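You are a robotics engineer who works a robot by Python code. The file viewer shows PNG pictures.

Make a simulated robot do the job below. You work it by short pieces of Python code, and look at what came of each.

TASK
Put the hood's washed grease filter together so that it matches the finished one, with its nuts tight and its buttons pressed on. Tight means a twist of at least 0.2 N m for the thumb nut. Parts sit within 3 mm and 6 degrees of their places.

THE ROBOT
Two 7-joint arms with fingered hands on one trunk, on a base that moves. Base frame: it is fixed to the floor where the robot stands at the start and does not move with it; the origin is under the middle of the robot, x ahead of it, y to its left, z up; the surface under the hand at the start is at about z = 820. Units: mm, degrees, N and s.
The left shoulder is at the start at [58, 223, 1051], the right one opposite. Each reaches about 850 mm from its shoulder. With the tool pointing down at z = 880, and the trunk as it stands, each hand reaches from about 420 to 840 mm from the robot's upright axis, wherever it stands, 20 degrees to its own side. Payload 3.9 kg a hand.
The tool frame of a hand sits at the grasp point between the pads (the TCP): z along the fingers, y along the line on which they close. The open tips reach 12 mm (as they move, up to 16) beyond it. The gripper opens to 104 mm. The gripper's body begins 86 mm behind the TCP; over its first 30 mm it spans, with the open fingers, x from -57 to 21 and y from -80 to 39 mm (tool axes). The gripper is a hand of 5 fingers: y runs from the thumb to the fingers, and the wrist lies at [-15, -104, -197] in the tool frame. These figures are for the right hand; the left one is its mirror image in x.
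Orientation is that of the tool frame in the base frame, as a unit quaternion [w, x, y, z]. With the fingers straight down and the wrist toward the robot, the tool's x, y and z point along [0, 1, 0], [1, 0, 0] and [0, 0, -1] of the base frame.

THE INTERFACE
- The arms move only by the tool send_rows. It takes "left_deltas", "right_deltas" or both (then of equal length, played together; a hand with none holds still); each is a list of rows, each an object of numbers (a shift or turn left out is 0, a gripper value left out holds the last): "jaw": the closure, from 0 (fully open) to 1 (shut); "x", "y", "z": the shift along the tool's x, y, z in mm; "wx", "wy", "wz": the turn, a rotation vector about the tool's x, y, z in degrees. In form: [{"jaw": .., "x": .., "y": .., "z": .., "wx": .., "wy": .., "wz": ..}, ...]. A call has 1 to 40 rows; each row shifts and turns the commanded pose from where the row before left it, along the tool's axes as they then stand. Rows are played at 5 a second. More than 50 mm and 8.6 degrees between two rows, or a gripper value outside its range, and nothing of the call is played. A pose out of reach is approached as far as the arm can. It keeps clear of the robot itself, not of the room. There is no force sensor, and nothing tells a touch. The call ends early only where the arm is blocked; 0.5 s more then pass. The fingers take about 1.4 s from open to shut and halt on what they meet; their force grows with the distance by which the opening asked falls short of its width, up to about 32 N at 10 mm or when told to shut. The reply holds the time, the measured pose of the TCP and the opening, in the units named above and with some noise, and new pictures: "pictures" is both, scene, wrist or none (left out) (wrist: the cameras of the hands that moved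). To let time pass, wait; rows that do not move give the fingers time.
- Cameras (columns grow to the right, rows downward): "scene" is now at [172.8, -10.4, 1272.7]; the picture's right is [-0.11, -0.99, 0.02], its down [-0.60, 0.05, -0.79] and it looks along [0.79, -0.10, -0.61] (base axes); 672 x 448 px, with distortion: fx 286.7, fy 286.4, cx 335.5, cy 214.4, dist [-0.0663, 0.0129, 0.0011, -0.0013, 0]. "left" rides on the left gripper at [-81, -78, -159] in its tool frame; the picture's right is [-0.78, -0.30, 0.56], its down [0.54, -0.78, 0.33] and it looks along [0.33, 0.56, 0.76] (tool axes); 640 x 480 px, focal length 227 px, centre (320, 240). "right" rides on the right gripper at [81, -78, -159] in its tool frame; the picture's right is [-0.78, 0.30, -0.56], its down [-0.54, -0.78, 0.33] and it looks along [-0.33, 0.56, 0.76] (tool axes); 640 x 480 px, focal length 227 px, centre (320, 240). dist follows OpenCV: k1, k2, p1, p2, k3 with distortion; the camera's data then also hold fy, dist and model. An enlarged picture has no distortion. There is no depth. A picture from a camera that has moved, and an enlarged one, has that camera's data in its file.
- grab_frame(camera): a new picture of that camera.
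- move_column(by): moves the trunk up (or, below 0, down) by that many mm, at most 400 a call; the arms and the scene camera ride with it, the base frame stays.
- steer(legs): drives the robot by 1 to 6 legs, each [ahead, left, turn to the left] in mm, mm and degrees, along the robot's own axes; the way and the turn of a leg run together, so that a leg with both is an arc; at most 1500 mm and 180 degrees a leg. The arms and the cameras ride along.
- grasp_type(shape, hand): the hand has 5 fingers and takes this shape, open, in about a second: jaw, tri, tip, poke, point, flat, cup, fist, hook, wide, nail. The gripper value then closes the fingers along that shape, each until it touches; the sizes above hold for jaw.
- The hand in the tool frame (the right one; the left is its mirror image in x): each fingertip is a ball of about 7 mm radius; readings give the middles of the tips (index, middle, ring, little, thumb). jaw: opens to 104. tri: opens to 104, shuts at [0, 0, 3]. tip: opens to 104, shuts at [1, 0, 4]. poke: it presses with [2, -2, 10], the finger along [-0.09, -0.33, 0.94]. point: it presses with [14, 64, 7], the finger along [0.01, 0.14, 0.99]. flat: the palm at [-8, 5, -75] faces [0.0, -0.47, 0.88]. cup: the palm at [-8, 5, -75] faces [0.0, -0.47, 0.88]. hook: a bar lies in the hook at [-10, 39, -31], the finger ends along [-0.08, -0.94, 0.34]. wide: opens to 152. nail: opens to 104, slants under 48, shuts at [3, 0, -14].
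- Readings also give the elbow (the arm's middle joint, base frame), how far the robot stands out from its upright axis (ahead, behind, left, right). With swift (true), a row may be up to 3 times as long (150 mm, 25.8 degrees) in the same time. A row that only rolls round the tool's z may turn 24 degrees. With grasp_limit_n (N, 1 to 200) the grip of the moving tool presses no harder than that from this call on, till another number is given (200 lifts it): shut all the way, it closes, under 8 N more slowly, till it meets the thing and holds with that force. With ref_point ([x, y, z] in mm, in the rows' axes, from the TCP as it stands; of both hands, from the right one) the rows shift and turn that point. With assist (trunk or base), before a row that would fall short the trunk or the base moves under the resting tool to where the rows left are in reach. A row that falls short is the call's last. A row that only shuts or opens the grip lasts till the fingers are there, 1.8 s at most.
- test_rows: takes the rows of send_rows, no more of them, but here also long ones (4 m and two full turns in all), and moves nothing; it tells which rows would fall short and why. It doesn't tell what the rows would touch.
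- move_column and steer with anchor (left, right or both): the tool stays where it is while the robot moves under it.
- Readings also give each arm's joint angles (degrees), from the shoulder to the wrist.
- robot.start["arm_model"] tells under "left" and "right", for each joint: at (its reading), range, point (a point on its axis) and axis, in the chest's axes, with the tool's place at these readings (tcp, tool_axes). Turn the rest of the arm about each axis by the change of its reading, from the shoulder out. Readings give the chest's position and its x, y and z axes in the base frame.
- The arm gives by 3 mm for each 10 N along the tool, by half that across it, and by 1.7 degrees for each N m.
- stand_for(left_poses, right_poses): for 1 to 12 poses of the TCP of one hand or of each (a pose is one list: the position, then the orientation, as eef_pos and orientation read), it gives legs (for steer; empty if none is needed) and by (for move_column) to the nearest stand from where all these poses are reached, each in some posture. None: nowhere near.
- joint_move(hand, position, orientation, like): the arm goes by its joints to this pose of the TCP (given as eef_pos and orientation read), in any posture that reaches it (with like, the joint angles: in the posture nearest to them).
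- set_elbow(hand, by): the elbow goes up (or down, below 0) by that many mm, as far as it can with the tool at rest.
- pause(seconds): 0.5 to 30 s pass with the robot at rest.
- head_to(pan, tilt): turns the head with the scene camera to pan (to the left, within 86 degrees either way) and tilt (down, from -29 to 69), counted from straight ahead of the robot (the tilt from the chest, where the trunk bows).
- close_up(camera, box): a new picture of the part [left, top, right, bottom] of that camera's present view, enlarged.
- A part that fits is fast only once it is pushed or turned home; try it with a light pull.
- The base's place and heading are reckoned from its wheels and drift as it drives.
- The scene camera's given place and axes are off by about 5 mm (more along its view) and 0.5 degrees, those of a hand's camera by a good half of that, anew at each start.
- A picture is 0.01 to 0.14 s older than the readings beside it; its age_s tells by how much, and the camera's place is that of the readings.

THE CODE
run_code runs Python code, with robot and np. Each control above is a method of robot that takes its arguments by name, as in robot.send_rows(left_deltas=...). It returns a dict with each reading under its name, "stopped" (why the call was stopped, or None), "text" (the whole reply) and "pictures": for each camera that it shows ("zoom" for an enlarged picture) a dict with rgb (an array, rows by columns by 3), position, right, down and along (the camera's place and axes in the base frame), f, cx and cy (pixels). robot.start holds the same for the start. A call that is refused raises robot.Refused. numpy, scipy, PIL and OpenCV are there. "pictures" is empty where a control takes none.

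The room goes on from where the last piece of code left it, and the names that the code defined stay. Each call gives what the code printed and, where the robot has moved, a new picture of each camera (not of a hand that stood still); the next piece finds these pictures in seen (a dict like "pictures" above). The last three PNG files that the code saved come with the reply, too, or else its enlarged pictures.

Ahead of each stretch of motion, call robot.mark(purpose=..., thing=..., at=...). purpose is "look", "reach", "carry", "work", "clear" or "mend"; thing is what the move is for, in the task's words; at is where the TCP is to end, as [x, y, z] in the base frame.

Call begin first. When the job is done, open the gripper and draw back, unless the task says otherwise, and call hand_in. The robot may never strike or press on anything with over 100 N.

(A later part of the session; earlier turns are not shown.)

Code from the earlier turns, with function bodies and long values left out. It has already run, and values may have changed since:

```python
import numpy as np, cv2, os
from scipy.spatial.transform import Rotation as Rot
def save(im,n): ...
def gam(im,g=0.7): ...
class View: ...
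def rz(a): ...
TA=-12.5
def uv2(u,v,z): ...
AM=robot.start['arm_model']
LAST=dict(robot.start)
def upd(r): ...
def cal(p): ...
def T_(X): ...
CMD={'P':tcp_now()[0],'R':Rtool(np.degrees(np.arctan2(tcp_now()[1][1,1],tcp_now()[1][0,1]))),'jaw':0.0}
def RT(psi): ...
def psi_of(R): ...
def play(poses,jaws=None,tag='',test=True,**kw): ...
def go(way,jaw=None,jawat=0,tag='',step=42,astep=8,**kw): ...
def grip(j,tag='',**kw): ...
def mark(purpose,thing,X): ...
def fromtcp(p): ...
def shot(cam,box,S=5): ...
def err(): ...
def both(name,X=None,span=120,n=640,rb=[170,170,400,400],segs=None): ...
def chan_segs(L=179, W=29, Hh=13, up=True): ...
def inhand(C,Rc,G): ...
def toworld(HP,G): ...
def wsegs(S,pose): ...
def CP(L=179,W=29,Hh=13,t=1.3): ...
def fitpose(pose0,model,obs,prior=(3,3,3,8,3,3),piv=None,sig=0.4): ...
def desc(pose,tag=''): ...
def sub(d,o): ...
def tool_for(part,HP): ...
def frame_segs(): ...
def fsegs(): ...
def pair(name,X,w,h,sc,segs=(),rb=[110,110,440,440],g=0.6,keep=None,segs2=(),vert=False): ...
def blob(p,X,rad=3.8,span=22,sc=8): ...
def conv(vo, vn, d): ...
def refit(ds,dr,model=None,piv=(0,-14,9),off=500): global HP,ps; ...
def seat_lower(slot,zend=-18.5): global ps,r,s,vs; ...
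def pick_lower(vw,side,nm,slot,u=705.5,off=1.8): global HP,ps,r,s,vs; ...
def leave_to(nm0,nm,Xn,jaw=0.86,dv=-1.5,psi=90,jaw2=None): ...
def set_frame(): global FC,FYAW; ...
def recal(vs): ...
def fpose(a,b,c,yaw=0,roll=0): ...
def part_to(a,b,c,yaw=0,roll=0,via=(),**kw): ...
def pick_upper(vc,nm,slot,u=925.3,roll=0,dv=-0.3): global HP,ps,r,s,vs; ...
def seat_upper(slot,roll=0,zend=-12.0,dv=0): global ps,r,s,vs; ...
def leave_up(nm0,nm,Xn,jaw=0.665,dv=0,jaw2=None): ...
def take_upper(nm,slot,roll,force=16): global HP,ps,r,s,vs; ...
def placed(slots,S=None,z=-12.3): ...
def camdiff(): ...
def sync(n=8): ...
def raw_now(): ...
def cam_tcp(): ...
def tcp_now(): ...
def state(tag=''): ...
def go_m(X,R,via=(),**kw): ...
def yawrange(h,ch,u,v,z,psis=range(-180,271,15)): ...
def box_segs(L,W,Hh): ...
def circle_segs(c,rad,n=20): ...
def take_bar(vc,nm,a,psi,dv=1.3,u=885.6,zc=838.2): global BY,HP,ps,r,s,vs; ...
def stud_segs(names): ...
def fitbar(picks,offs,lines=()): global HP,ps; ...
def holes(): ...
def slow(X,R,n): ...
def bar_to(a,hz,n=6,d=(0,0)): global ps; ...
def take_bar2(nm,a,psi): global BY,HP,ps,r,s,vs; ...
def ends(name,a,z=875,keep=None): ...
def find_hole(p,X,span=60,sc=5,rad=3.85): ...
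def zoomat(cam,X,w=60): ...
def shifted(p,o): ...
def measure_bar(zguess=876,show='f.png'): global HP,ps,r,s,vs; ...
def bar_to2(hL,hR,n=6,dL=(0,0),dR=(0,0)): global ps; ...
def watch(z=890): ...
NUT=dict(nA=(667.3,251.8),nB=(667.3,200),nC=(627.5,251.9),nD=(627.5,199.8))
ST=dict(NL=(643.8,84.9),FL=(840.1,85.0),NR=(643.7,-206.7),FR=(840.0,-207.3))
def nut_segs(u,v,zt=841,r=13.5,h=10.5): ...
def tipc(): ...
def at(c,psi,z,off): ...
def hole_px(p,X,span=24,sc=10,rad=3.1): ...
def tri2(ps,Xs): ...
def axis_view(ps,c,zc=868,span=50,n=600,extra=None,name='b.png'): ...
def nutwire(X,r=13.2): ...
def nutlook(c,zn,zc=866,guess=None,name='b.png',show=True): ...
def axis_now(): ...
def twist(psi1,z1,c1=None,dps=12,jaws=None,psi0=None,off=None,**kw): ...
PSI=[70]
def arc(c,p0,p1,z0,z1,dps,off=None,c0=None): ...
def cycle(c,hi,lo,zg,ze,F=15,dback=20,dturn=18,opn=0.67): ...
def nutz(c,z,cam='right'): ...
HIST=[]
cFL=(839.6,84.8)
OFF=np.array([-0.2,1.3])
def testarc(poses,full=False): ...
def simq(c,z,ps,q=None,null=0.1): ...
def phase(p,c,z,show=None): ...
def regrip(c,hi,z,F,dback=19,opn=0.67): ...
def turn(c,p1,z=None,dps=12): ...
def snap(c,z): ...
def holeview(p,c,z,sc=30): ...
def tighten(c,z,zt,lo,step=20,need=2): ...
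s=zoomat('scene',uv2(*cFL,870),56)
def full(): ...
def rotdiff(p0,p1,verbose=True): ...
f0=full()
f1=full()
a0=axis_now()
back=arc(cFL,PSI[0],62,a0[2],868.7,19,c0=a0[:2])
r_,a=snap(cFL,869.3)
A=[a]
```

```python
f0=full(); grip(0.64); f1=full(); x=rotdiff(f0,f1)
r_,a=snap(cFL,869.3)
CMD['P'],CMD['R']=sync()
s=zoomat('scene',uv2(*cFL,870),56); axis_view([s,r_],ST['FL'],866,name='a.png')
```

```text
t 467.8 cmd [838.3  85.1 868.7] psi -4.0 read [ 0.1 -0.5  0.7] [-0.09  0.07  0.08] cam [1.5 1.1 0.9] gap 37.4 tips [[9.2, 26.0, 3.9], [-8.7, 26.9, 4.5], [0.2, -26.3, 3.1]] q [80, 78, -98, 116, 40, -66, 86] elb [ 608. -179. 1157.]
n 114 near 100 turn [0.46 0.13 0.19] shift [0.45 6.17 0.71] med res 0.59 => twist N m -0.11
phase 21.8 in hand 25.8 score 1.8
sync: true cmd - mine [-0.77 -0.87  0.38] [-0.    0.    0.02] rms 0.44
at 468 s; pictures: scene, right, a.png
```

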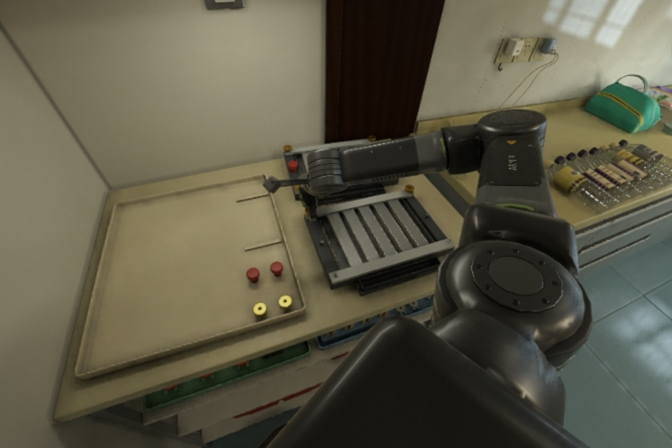

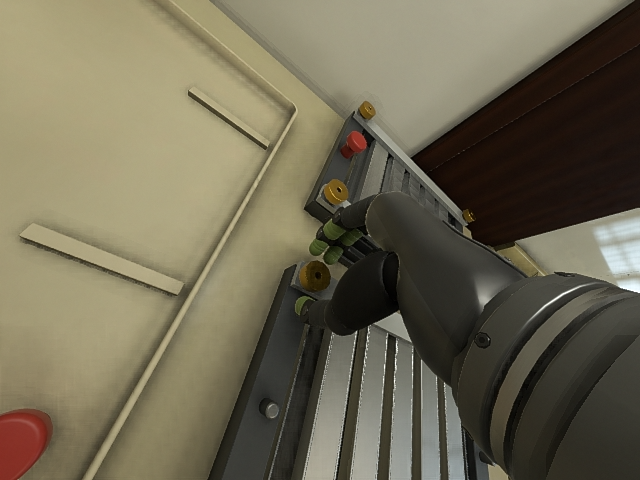

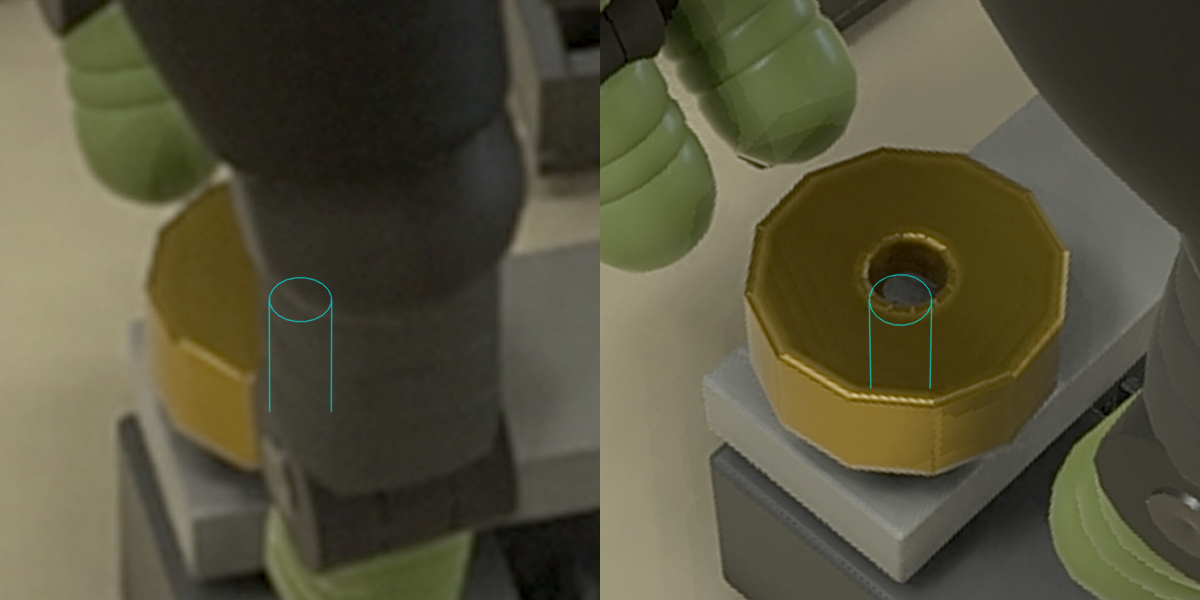

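```python
def nip(c,z,zt,deg=20,F=32,opn=0.67,pre=None,keep=False):
    """a short hard twist from a fresh grip; gives the nut's turn and the twist held at the end"""
    r_,a0=snap(c,zt)
    p0=PSI[0]; P0=(rz(TA)@np.array(at(c,p0,z,OFF)),RT(p0))
    ps=arc(c,p0,p0-deg,z,z,7)
    play([P0,P0]+ps,[None,1.0]+[None]*len(ps),grasp_limit_n=F); PSI[0]=p0-deg
    f0=full(); r_,a1=snap(c,zt)
    grip(opn); f1=full(); x=rotdiff(f0,f1); r_,a2=snap(c,zt)
    print('   nut turned',round((a0[0]-a1[0]+4)%30-4,1),round((a0[0]-a2[0]+4)%30-4,1))
    save(np.hstack([a0[1],a1[1],a2[1]]),'b.png')
    return x
mark('work','thumb nut',at(cFL,-24,868.3,OFF))
x=nip(cFL,868.3,869.3)
```

```text
phase 21.7 in hand 25.7 score 1.8
 t 470.1 cmd [838.5  85.5 868.3] psi -24.0 read [0.4 1.4 0. ] [ 0.07 -0.09  0.25] cam [ 2.6  0.9 -0.3] gap 16.1 tips [[7.4, 15.4, 3.2], [-8.7, 16.8, 4.1], [-4.1, -15.3, 2.1]] q [78, 72, -96, 114, 41, -82, 104] elb [ 630. -154. 1152.]
phase 21.6 in hand 15.6 score 1.25
 t 471.6 cmd [838.5  85.5 868.3] psi -24.0 read [0.1 1.3 0.4] [0.09 0.07 0.09] cam [ 2.9  0.8 -1. ] gap 35.8 tips [[8.4, 23.5, 3.4], [-9.2, 23.8, 3.4], [-0.3, -25.0, 2.5]] q [78, 72, -95, 114, 41, -82, 104] elb [ 630. -154. 1152.]
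n 98 near 49 turn [-0.07  0.08 -0.07] shift [ 0.02 -1.27  0.67] med res 0.13 => twist N m 0.04
phase 21.5 in hand 15.5 score 1.52
   nut turned 0.1 0.2
at 472 s; pictures: scene, right, b.png
```

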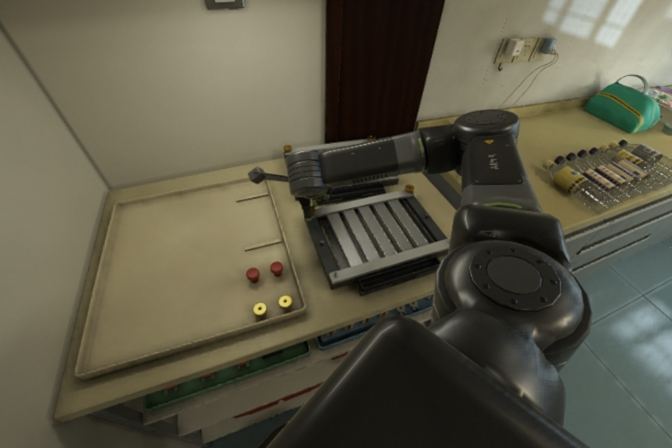

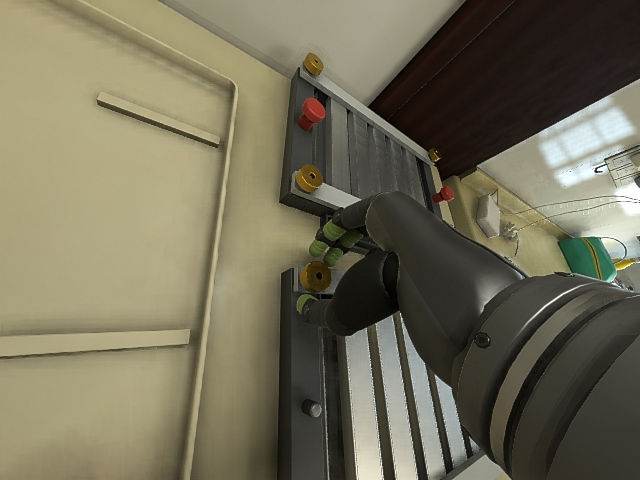

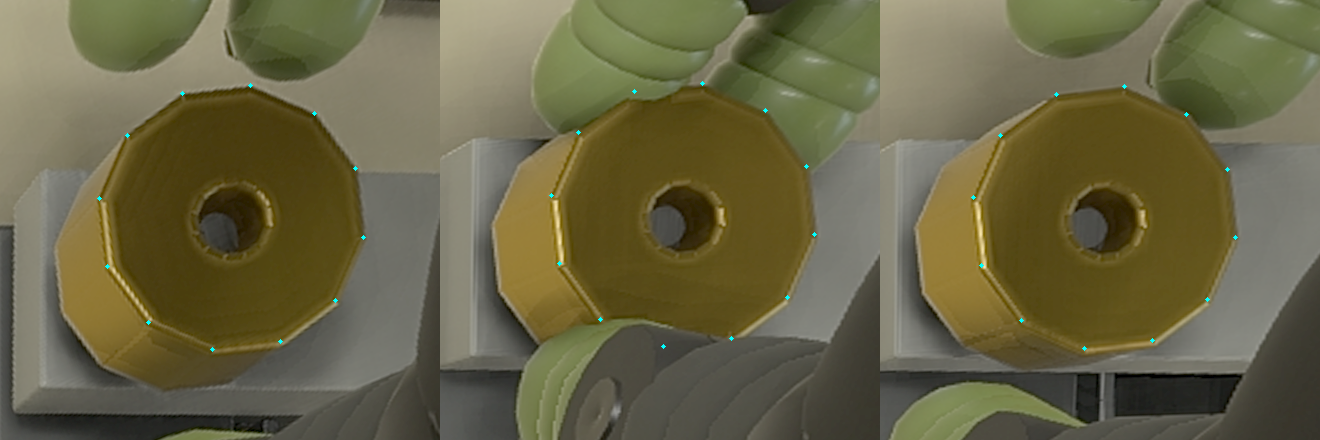

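```python
def toolerr():
    a=raw_now(); b=cam_tcp(); R=CMD['R']
    d=R.T@((a[0]+b[0])/2-CMD['P']); w=np.degrees((Rot.from_matrix(a[1]@R.T).as_rotvec()+Rot.from_matrix(b[1]@R.T).as_rotvec())/2)
    return d,w[2]
def rep(tag=''):
    d,w=toolerr(); t=LAST['right_fingertips']; print('  ',tag,'psi',PSI[0],'tool shift',d.round(1),'lag',round(w,2),'tips',t[0][:2],t[1][:2],t[4][:2])
def nip2(c,z,zt,steps=(24,10,10),F=32,opn=0.67,dx=0):
    r_,a=snap(c,zt); A=[a]; rep('free')
    p0=PSI[0]; tot=0; first=True
    for st in steps:
        ps=arc(c,PSI[0],PSI[0]-st,z,z,7)
        if first:
            P0=(rz(TA)@np.array(at(c,p0,z,OFF)),RT(p0)); play([P0,P0]+ps,[None,1.0]+[None]*len(ps),tag=None,grasp_limit_n=F); first=False
        else: play(ps,tag=None)
        PSI[0]-=st; r_,a=snap(c,zt); A.append(a); rep('turned %.1f'%((A[-2][0]-a[0]+4)%30-4))
    f0=full(); grip(opn,tag=None); f1=full(); x=rotdiff(f0,f1); r_,a=snap(c,zt); A.append(a); rep('free')
    save(np.hstack([cv2.resize(a[1],(330,330)) for a in A]),'b.png')
mark('work','thumb nut',at(cFL,-68,868.3,OFF))
nip2(cFL,868.3,869.3)
```

```text
phase 21.5 in hand 15.5 score 1.52
   free psi -24 tool shift [1.6 1.  0.3] lag 0.1 tips [8.4, 23.5] [-9.2, 23.8] [-0.3, -25.0]
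phase 22.3 in hand 10.3 score 1.21
   turned -0.8 psi -48 tool shift [1.9 1.9 0.7] lag 0.36 tips [5.7, 15.6] [-5.2, 16.8] [-5.6, -17.2]
phase 21.6 in hand 19.6 score 1.35
   turned 0.7 psi -58 tool shift [ 0.2  2.1 -0.1] lag 0.33 tips [7.6, 14.7] [-6.9, 15.3] [-6.4, -15.8]
phase 16.1 in hand 24.1 score 1.44
   turned 5.5 psi -68 tool shift [-0.4  0.2  1. ] lag 0.23 tips [8.7, 16.9] [-12.9, 11.8] [-2.0, -14.7]
n 234 near 84 turn [ 0.31 -0.2  -0.33] shift [1.41 0.66 0.68] med res 0.14 => twist N m 0.19
phase 12.2 in hand 20.2 score 1.65
   free psi -68 tool shift [ 0.7 -0.4 -0. ] lag -0.09 tips [7.7, 25.4] [-8.3, 24.3] [-1.3, -24.7]
at 477 s; pictures: scene, right, b.png
```

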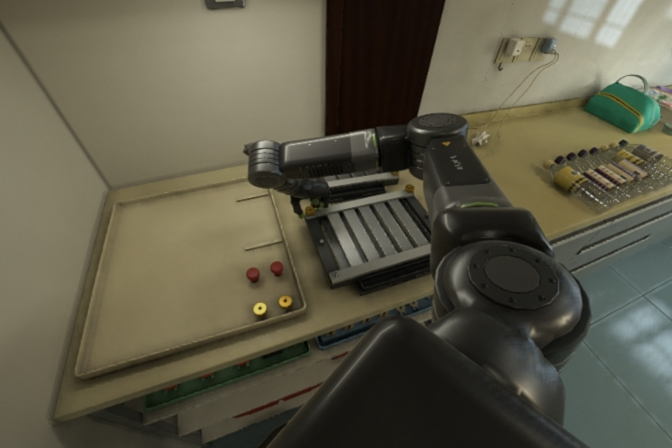

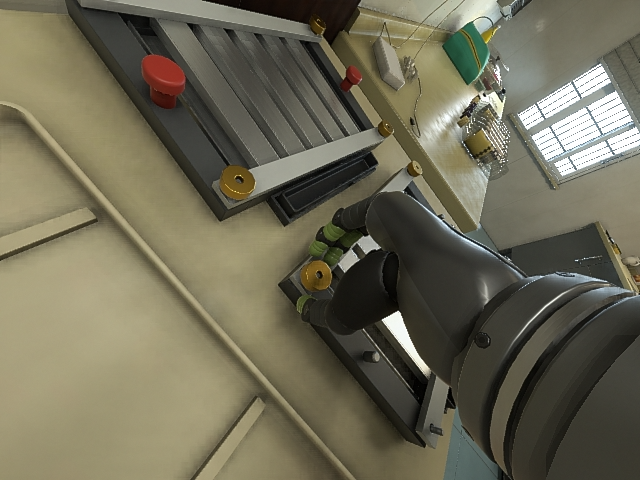

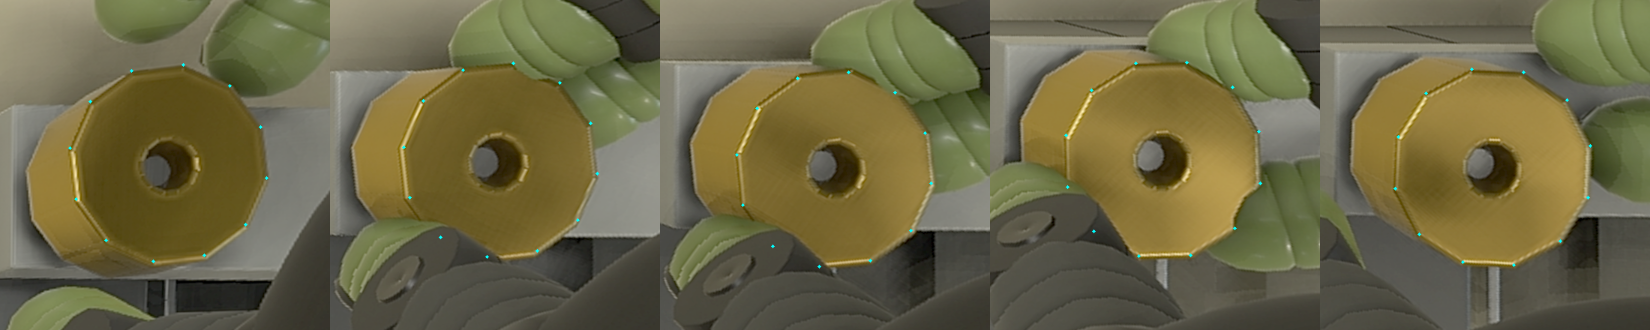

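```python
CMD['P'],CMD['R']=sync()
mark('work','thumb nut',at(cFL,-33,868.3,OFF))
a0=axis_now(); back=arc(cFL,PSI[0],57,a0[2],868.3,19,c0=a0[:2])
play(back+[back[-1]],[None]*len(back)+[0.9],tag=None,grasp_limit_n=17); PSI[0]=57
r_,a=snap(cFL,869.3); A=[a]; rep('gripped')
def steps(c,z,zt,sts,lim=3.5):
    for st in sts:
        play(arc(c,PSI[0],PSI[0]-st,z,z,7),tag=None); PSI[0]-=st
        r_,a=snap(c,zt); A.append(a); rep('turned %.1f gap %.1f'%((A[-2][0]-a[0]+4)%30-4,LAST['right_finger_gap']))
        if np.hypot(*toolerr()[0][:2])>lim+1: break
steps(cFL,868.3,869.3,(22,16,16))
save(np.hstack([cv2.resize(a[1],(330,330)) for a in A[-5:]]),'b.png')
```

```text
sync: true cmd - mine [ 0.34  0.36 -0.09] [-0.01  0.02  0.01] rms 0.47
phase 12.0 in hand 15.0 score 1.34
   gripped psi 57 tool shift [ 0.3  0.3 -0.5] lag 0.14 tips [9.0, 15.8] [-8.9, 16.6] [0.0, -17.3]
phase 12.2 in hand 7.2 score 1.47
   turned -0.3 gap 18.8 psi 35 tool shift [1.3 1.8 0.3] lag 0.46 tips [9.9, 13.5] [-7.8, 18.1] [-5.6, -16.4]
phase 11.7 in hand 22.7 score 0.75
   turned 0.5 gap 16.0 psi 19 tool shift [ 7.6  2.  -0.2] lag 0.64 tips [7.7, 10.5] [-8.3, 18.0] [8.8, -9.7]
at 483 s; pictures: scene, right, b.png
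```

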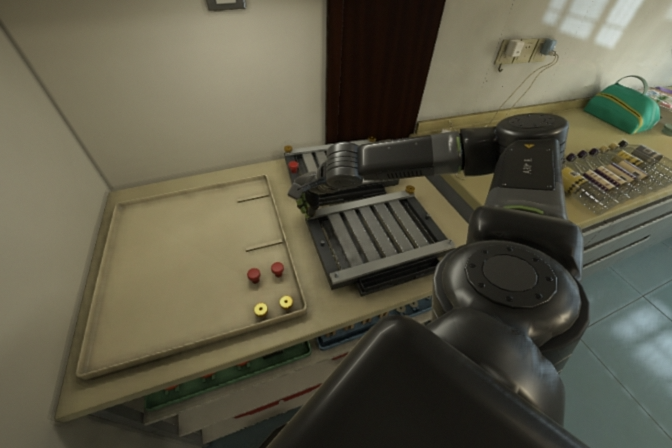

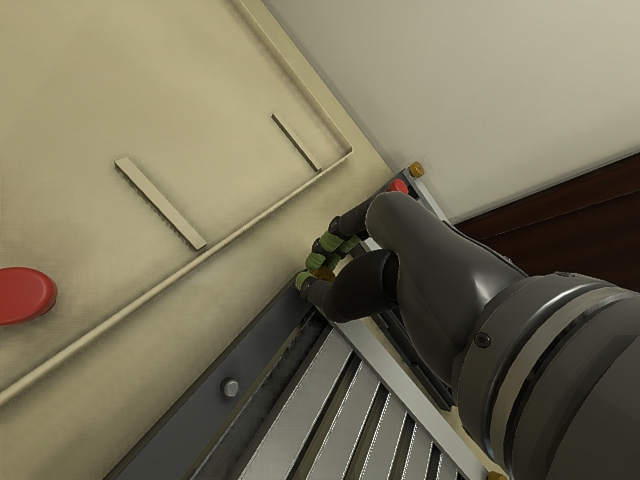

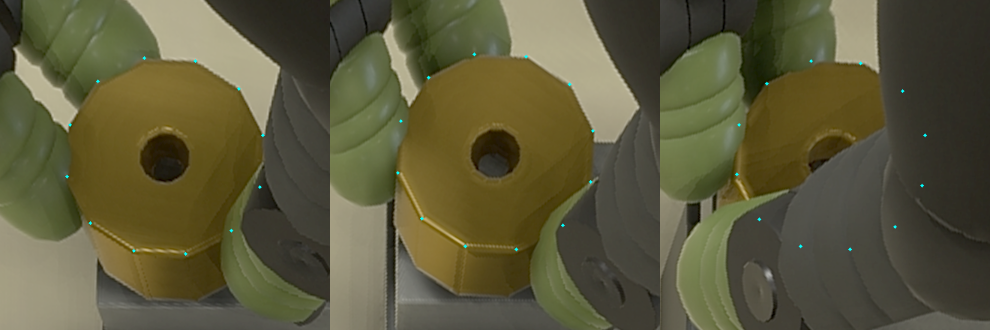

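```python
f0=full(); z0=shot('right',[236,210,397,331],4); grip(0.62,tag=None); f1=full(); x=rotdiff(f0,f1)
r_,a=snap(cFL,869.3); rep('free')
s=zoomat('scene',uv2(*cFL,870),56); axis_view([s,r_],ST['FL'],866,name='a.png'); save(gam(z0['rgb'],0.6),'b.png')
```

```text
n 65 near 61 turn [-0.59  0.16 -0.58] shift [ 0.5  -6.83 -0.68] med res 0.34 => twist N m 0.34
phase 11.9 in hand 22.9 score 1.8
   free psi 19 tool shift [-0.4  0.7  1.4] lag 0.09 tips [8.3, 26.8] [-8.4, 27.3] [0.2, -27.9]
at 484 s; pictures: scene, right, a.png, b.png
```

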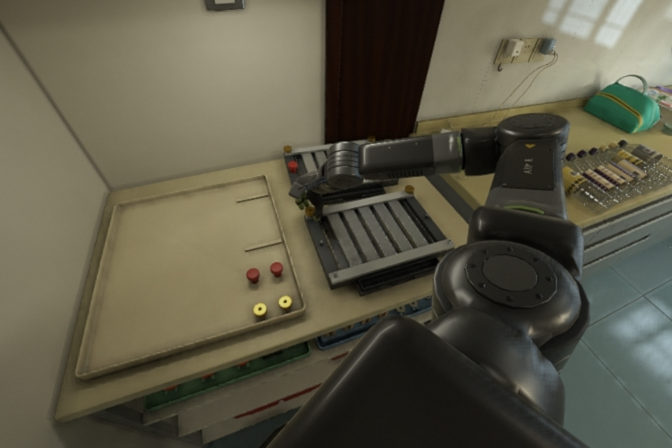

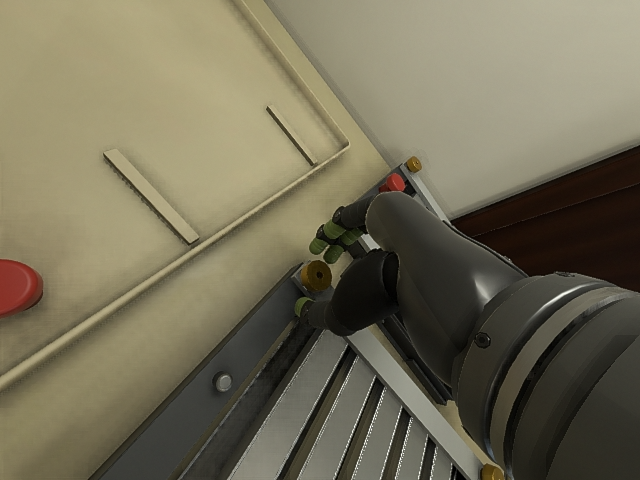

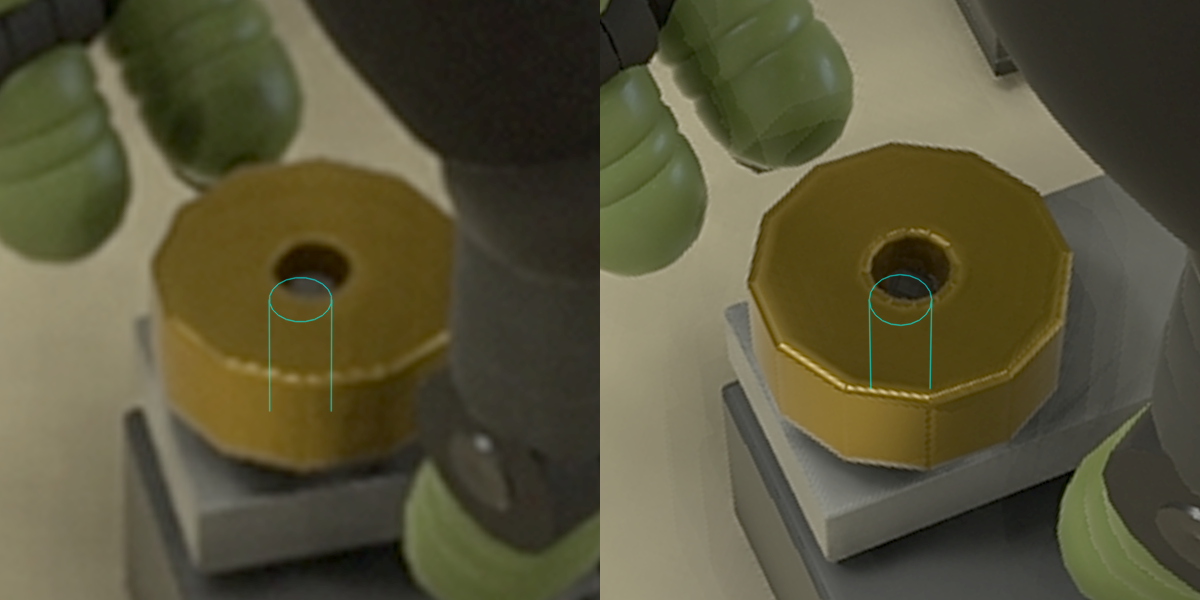

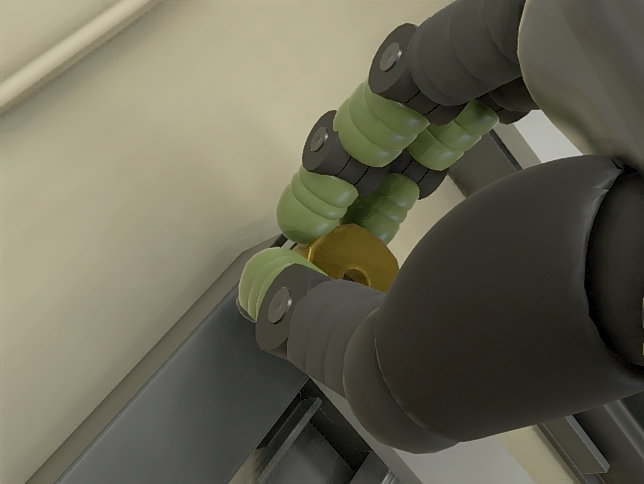

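```python
CMD['P'],CMD['R']=sync()
cFL=(839.9,84.6)
mark('work','thumb nut',at(cFL,4,868.3,OFF))
P0=(rz(TA)@np.array(at(cFL,19,868.0,OFF)),RT(19))
play([P0,P0,P0,P0],[None,1.0,None,None],tag=None,grasp_limit_n=32)
r_,a=snap(cFL,869.3); A=[a]; rep('gripped')
play(arc(cFL,19,5,868.0,868.0,5),tag=None); PSI[0]=5
F=[full()]; r_,a=snap(cFL,869.3); A.append(a); rep('turned %.1f'%((A[-2][0]-a[0]+4)%30-4))
for i in range(3):
    upd(robot.pause(seconds=0.8))
    F.append(full()); rotdiff(F[-1],F[0]); r_,a=snap(cFL,869.3); A.append(a); rep('turned %.1f gap %.1f'%((A[-2][0]-a[0]+4)%30-4,LAST['right_finger_gap']))
    if np.hypot(*toolerr()[0][:2])>4.5: break
save(np.hstack([cv2.resize(a[1],(330,330)) for a in A[-5:]]),'b.png')
```

```text
sync: true cmd - mine [-0.32 -0.17 -0.1 ] [-0.01 -0.01  0.  ] rms 0.33
phase 14.0 in hand 25.0 score 1.27
   gripped psi 19 tool shift [-0.8  0.9  0.5] lag 0.21 tips [8.9, 15.8] [-7.7, 15.9] [0.2, -16.4]
phase 11.9 in hand 6.9 score 1.46
   turned 2.1 psi 5 tool shift [1.  0.7 0. ] lag 0.24 tips [8.6, 14.0] [-6.0, 16.8] [-5.1, -16.2]
n 140 near 131 turn [-0.09  0.01 -0.13] shift [ 0.37 -1.11  0.03] med res 0.29 => twist N m 0.08
phase 11.4 in hand 6.4 score 1.25
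   turned 0.5 gap 15.6 psi 5 tool shift [ 1.9  1.3 -0. ] lag 0.5 tips [7.7, 13.7] [-8.2, 17.5] [1.3, -15.3]
n 148 near 141 turn [-0.07 -0.16  0.01] shift [ 0.24 -0.75  0.35] med res 0.32 => twist N m -0.01
phase 11.1 in hand 6.1 score 1.24
   turned 0.3 gap 15.6 psi 5 tool shift [ 1.9  1.4 -0. ] lag 0.52 tips [7.7, 13.7] [-8.1, 17.9] [1.5, -15.5]
n 141 near 134 turn [-0.09  0.03 -0.19] shift [-0.09 -1.17  0.23] med res 0.2 => twist N m 0.11
phase 10.9 in hand 5.9 score 1.24
   turned 0.2 gap 15.6 psi 5 tool shift [2.1 1.3 0. ] lag 0.49 tips [7.7, 13.7] [-7.8, 18.5] [0.8, -16.3]
at 490 s; pictures: scene, right, b.png
```

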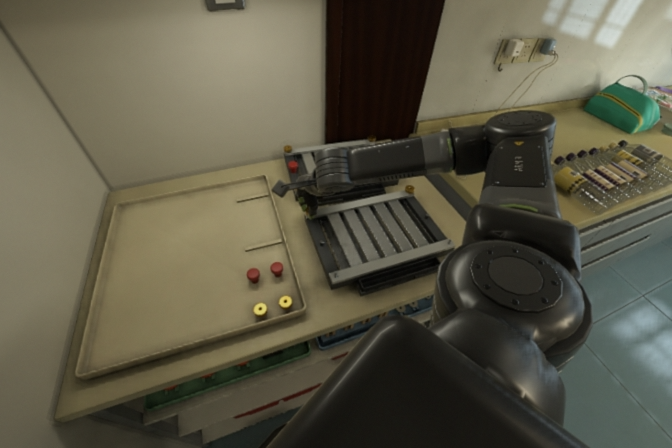

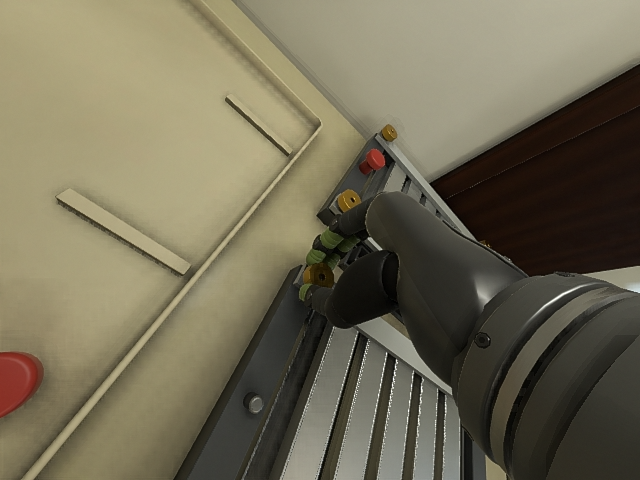

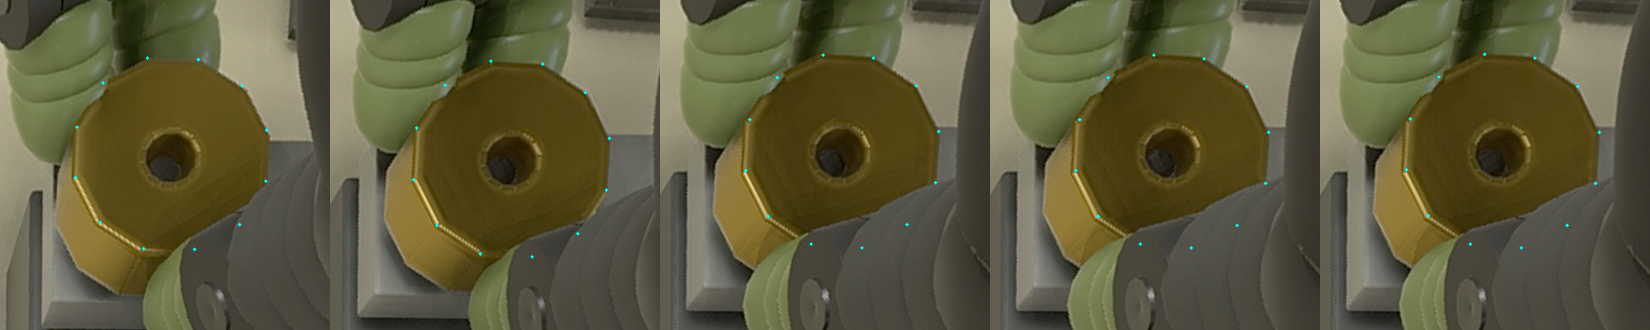

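```python
ps=[(rz(TA)@np.array(at(cFL,5-10*k,868.0,OFF+[2.0*k,0])),RT(5-10*k)) for k in (0.33,0.67,1,1,1,1)]
play(ps,tag=None); PSI[0]=-5
r_,a=snap(cFL,869.3); A.append(a); rep('turned %.1f gap %.1f'%((A[-2][0]-a[0]+4)%30-4,LAST['right_finger_gap']))
f0=full(); grip(0.62,tag=None); f1=full(); x=rotdiff(f0,f1)
r_,a=snap(cFL,869.3); A.append(a); rep('free, turned %.1f'%((A[-2][0]-a[0]+4)%30-4))
save(np.hstack([cv2.resize(a[1],(330,330)) for a in A[-3:]]),'b.png')
```

```text
phase 12.4 in hand 17.4 score 1.25
   turned -1.5 gap 15.0 psi -5 tool shift [-2.6 -0.3  0. ] lag 0.16 tips [10.8, 17.1] [-10.9, 12.1] [2.9, -15.1]
n 121 near 109 turn [ 0.01 -0.05  0.09] shift [1.87 0.86 0.25] med res 0.24 => twist N m -0.06
phase 11.5 in hand 16.5 score 1.79
   free, turned 0.9 psi -5 tool shift [-0.1  1.5 -0.3] lag 0.19 tips [9.1, 26.5] [-9.1, 26.8] [0.3, -28.5]
at 493 s; pictures: scene, right, b.png
```

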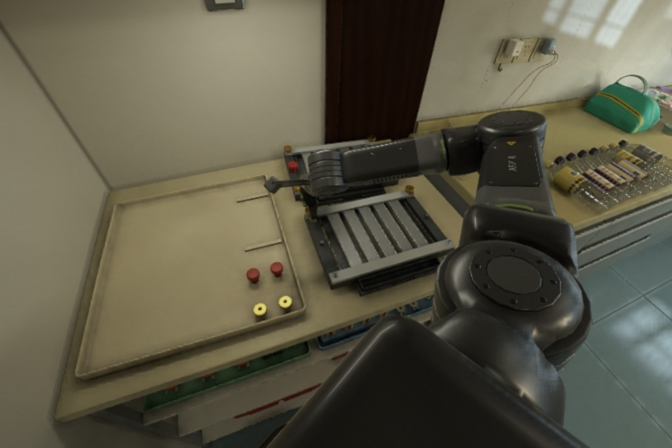

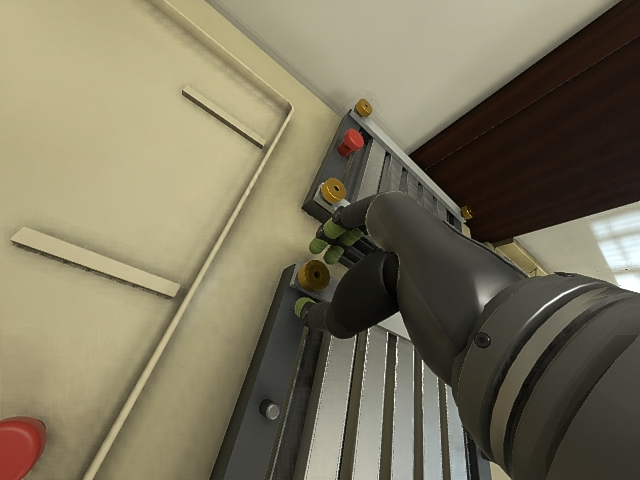

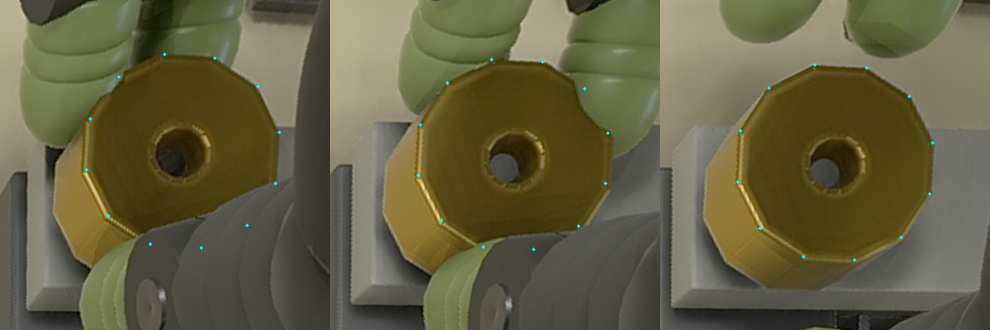

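```python
CMD['P'],CMD['R']=sync()
def fulls(): return robot.grab_frame(camera='right')['pictures']['right'],robot.grab_frame(camera='scene')['pictures']['scene']
def slownip(c,z,zt,deg=16,F=26,rate=1.6,opn=0.65,wait=4):
    r_,a0=snap(c,zt); p0=PSI[0]; rep('free')
    P0=(rz(TA)@np.array(at(c,p0,z,OFF)),RT(p0)); n=int(round(deg/rate))
    ps=[(rz(TA)@np.array(at(c,p0-deg*k/n,z,OFF)),RT(p0-deg*k/n)) for k in range(1,n+1)]
    play([P0,P0]+[P0]*wait+ps,[None,1.0]+[None]*(wait+n),tag=None,grasp_limit_n=F); PSI[0]=p0-deg
    f0=full(); c0=np.array(LAST['chest axes']); r_,a1=snap(c,zt); rep('held, gap %.1f'%LAST['right_finger_gap']); q0=np.array(LAST['right_joint angles'])
    grip(opn,tag=None); f1=full(); x=rotdiff(f0,f1); r_,a2=snap(c,zt); rep('free')
    print('   nut turned',round((a0[0]-a1[0]+4)%30-4,1),round((a0[0]-a2[0]+4)%30-4,1),'dq',(np.array(LAST['right_joint angles'])-q0).round(1),'chest yaw',round(np.degrees(np.array(LAST['chest axes'])[0]@c0[1]),2))
    save(np.hstack([a0[1],a1[1],a2[1]]),'b.png'); return x
mark('work','thumb nut',at(cFL,-21,868,OFF))
x=slownip(cFL,867.8,869.3)
```

```text
sync: true cmd - mine [ 0.09 -0.37  0.37] [-0.01 -0.    0.01] rms 0.47
phase 11.8 in hand 16.8 score 1.79
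   free psi -5 tool shift [0.3 1.3 0.1] lag 0.19 tips [9.1, 26.5] [-9.1, 26.8] [0.3, -28.5]
phase 10.9 in hand 1.9 score 1.09
   held, gap 10.4 psi -21 tool shift [ 1.1  1.5 -0.2] lag 0.35 tips [7.7, 13.0] [-9.9, 13.2] [-2.8, -14.6]
n 95 near 57 turn [-0.01  0.14 -0.25] shift [-1.2  -0.49 -0.44] med res 0.12 => twist N m 0.14
phase 9.3 in hand 0.3 score 1.52
   free psi -21 tool shift [0.9 1.  0.2] lag 0.19 tips [8.9, 24.8] [-9.2, 25.9] [-0.2, -25.3]
   nut turned 0.9 2.5 dq [ 0.  -0.1  0.  -0.1  0.3 -0.2  0.1] chest yaw 0.01
at 499 s; pictures: scene, right, b.png
```

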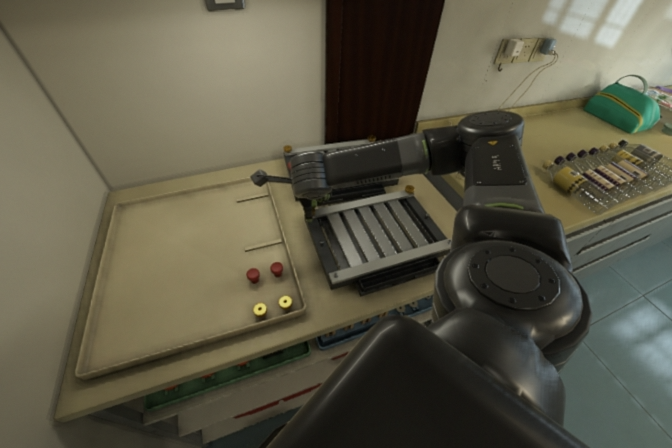

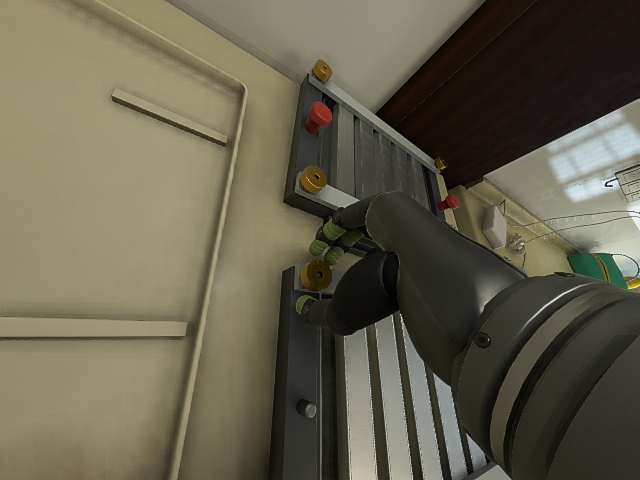

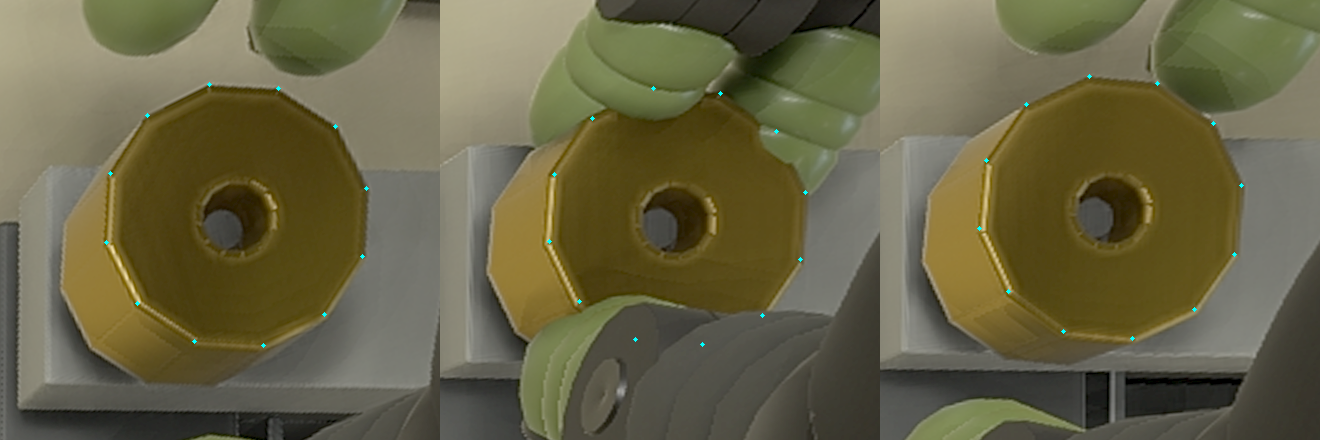

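```python
am=robot.start['arm_model']['right']; print({k:(v if k!='joints' else None) for k,v in am.items()} if isinstance(am,dict) else am)
print(AM['right'].keys())
Rt=np.array(AM['right']['tool_axes']); Pt=np.array(AM['right']['tcp'])
for i in (4,5,6):
    ax=np.array(AM['right']['axis'][i]); pt=np.array(AM['right']['point'][i])
    print(i+1,(Rt@ax).round(3),(Rt@(pt-Pt)).round(1),'dist TCP',np.linalg.norm(np.cross(ax,pt-Pt)).round(1))
```

```text
{'at': [111.6, 31.78, -53.96, 98.31, -109.41, 113.65, -124.34], 'range': [[-66.0, 170.0], [-23.0, 147.0], [-147.0, 147.0], [2.0, 144.0], [-164.0, 164.0], [-115.0, 115.0], [-172.0, 172.0]], 'point': [[37.8, -153.9, 0.3], [37.8, -223.4, 0.3], [115.4, -275.1, 31.2], [300.1, -382.2, 117.4], [322.2, -317.4, 188.7], [334.9, -161.9, 322.6], [375.0, -161.9, 284.9]], 'axis': [[0.0001, -1.0, -0.0003], [0.37, 0.0003, -0.929], [0.7898, -0.5267, 0.3144], [-0.587, -0.5003, 0.6365], [0.0619, 0.7561, 0.6515], [-0.5662, 0.5641, -0.601], [0.7281, 0.0005, -0.6855]], 'slides': [False, False, False, False, False, False, False], 'tcp': [471.2, -146.8, 145.9], 'tool_axes': [[-0.0004, 1.0, 0.0003], [0.9856, 0.0003, 0.1689], [0.1689, 0.0004, -0.9856]]}
dict_keys(['at', 'range', 'point', 'axis', 'slides', 'tcp', 'tool_axes'])
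5 [ 0.756  0.171 -0.631] [-170.5 -139.7  -67.4] dist TCP 202.4
6 [ 0.564 -0.659  0.497] [ -15.  -104.5 -197.2] dist TCP 220.5
7 [0.    0.602 0.799] [ -15.   -71.3 -153.3] dist TCP 38.3
at 499 s; pictures: none, as the robot has not moved
```

```python
s=zoomat('scene',uv2(*cFL,870),56)
def orth(p,c,z,w,h,sc): return View(cal(p),z,uv2(c[0],c[1],z),w,h,sc,TA)
def shift(p0,p1,c,z,w=30):
    a,b=[np.log(orth(p,c,z,w,w,6).im.astype(np.float32).mean(2)+10) for p in (p0,p1)]
    M=np.eye(2,3,dtype=np.float32)
    cc,M=cv2.findTransformECC(a,b,M,cv2.MOTION_TRANSLATION,(3,100,1e-5),None,3)
    return np.round([-M[1,2]/6,-M[0,2]/6],2),round(cc,3)
for nm,c,z in (('pegL',(748,85),858),('chan',(800,-10),846),('tray rim',(860,163),840),('tray rib',(800,190),835),('rail',(790,95),844)):
    try: print(nm,shift(HIST[0][0],s,c,z))
    except Exception as e: print(nm,'fail')
save(np.hstack([cv2.resize(gam(p['rgb'],0.6),None,fx=1.4,fy=1.4) for p in (HIST[0][0],s)]),'a.png')
```

```text
pegL (array([ 0.22, -0.66], dtype=float32), 0.745)
chan (array([ 0.17, -0.64], dtype=float32), 0.987)
tray rim (array([ 0.69, -0.02], dtype=float32), 0.885)
tray rib (array([ 0.45, -0.13], dtype=float32), 0.929)
rail (array([-16.32,  -2.95], dtype=float32), 0.483)
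at 499 s; pictures: a.png
```

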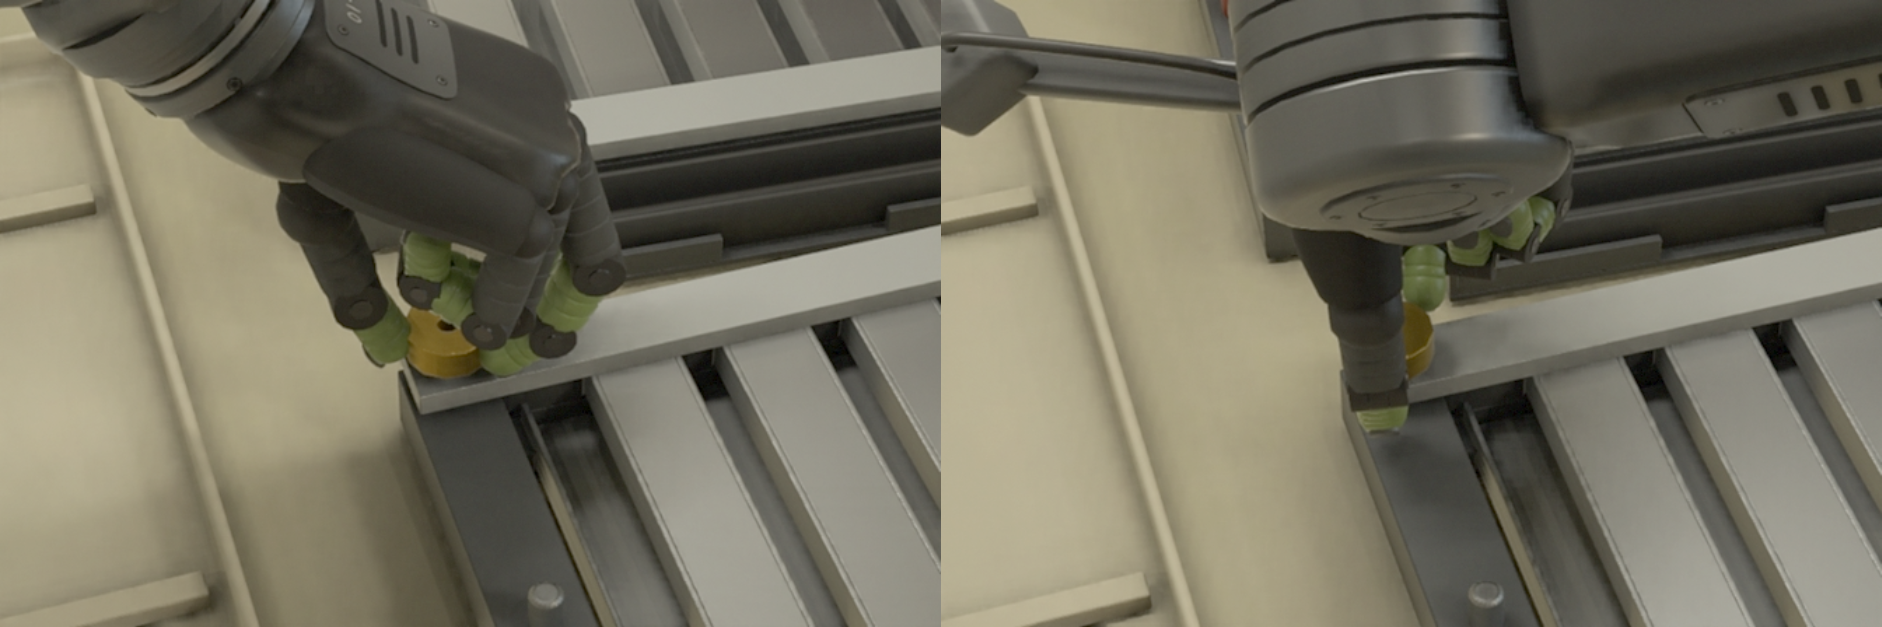

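```python
CMD['P'],CMD['R']=sync()
cFL=(840.0,84.2)
def flick(c,z,zt,deg=42,F=32,opn=0.64,n=2):
    r_,a0=snap(c,zt); p0=PSI[0]
    P0=(rz(TA)@np.array(at(c,p0,z,OFF)),RT(p0))
    ps=[(rz(TA)@np.array(at(c,p0-deg*k/n,z,OFF)),RT(p0-deg*k/n)) for k in range(1,n+1)]
    play([P0,P0]+ps+[ps[-1]],[None,1.0]+[None]*n+[opn],tag=None,grasp_limit_n=F); PSI[0]=p0-deg
    r_,a2=snap(c,zt); rep('free'); d=(a0[0]-a2[0]+4)%30-4
    print('   nut turned',round(d,1)); save(np.hstack([a0[1],a2[1]]),'b.png'); return d
mark('work','thumb nut',at(cFL,-63,868,OFF))
d=flick(cFL,868.2,869.3)
```

```text
sync: true cmd - mine [-0.01  0.08 -0.81] [ 0.01 -0.   -0.  ] rms 0.45
phase 9.1 in hand 0.1 score 1.52
phase 9.7 in hand 12.7 score 1.6
   free psi -63 tool shift [ 1.6  0.5 -0.7] lag 0.11 tips [8.8, 26.8] [-7.9, 26.0] [0.1, -27.3]
   nut turned -0.6
at 502 s; pictures: scene, right, b.png
```

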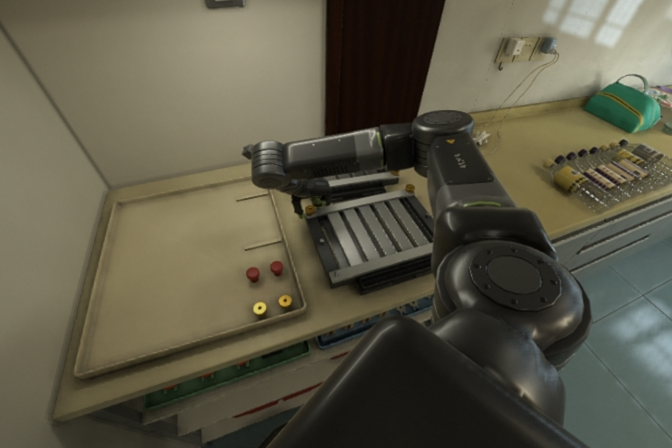

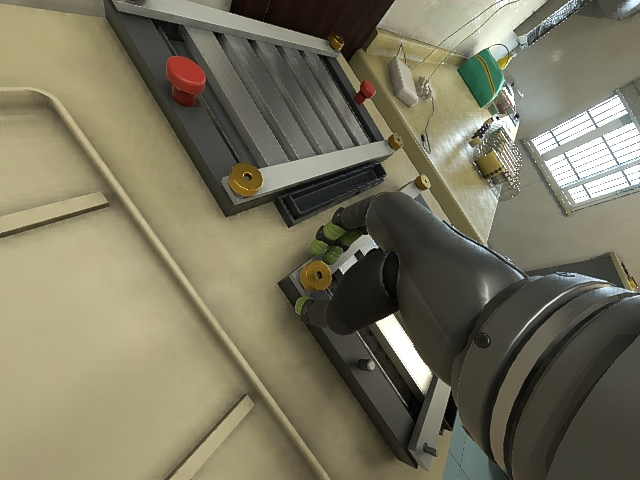

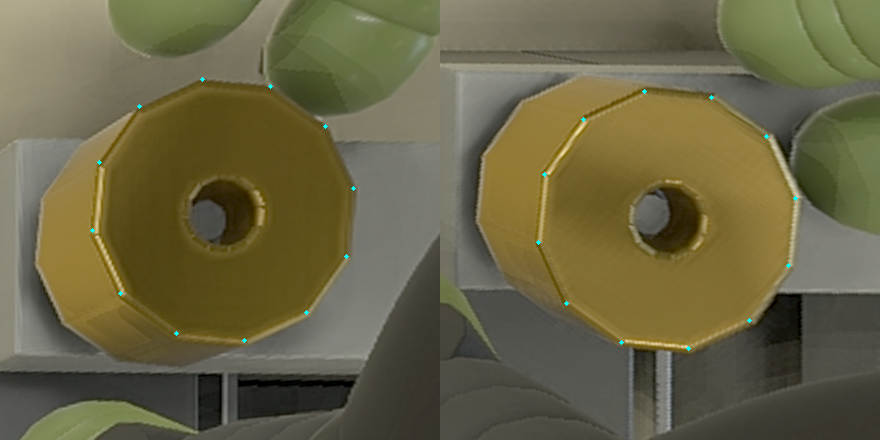

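```python
CMD['P'],CMD['R']=sync()
X0=T_(CMD['P']); X=at(NUT['nC'],72,866,OFF)
mark('reach','thumb nut',at(NUT['nC'],72,841,OFF))
go([((X0[0],X0[1],888),-58),((800,118,908),-25),((X[0]+22,X[1]-16,898),60),(X,72)],jaw=0.68,jawat=0.3)
PSI[0]=72
s,r,vs=pair('a.png',(635,232,841),110,110,6,np.concatenate([nut_segs(*NUT[k]) for k in ('nC','nD')]))
```

```text
sync: true cmd - mine [-0.04 -0.05  0.4 ] [ 0.    0.01 -0.01] rms 0.38
 t 506.4 cmd [626.9 250.7 866. ] psi 72.0 read [ 0.5 -0.7 -1.6] [-0.23 -0.1   0.01] cam [-0.3 -0.2 -0.4] gap 32.4 tips [[9.6, 22.7, 4.1], [-8.4, 23.9, 3.8], [0.4, -23.9, 3.2]] q [79, 69, -104, 136, 44, -45, 40] elb [ 641. -143. 1146.]
at 506 s; pictures: scene, right, a.png
```

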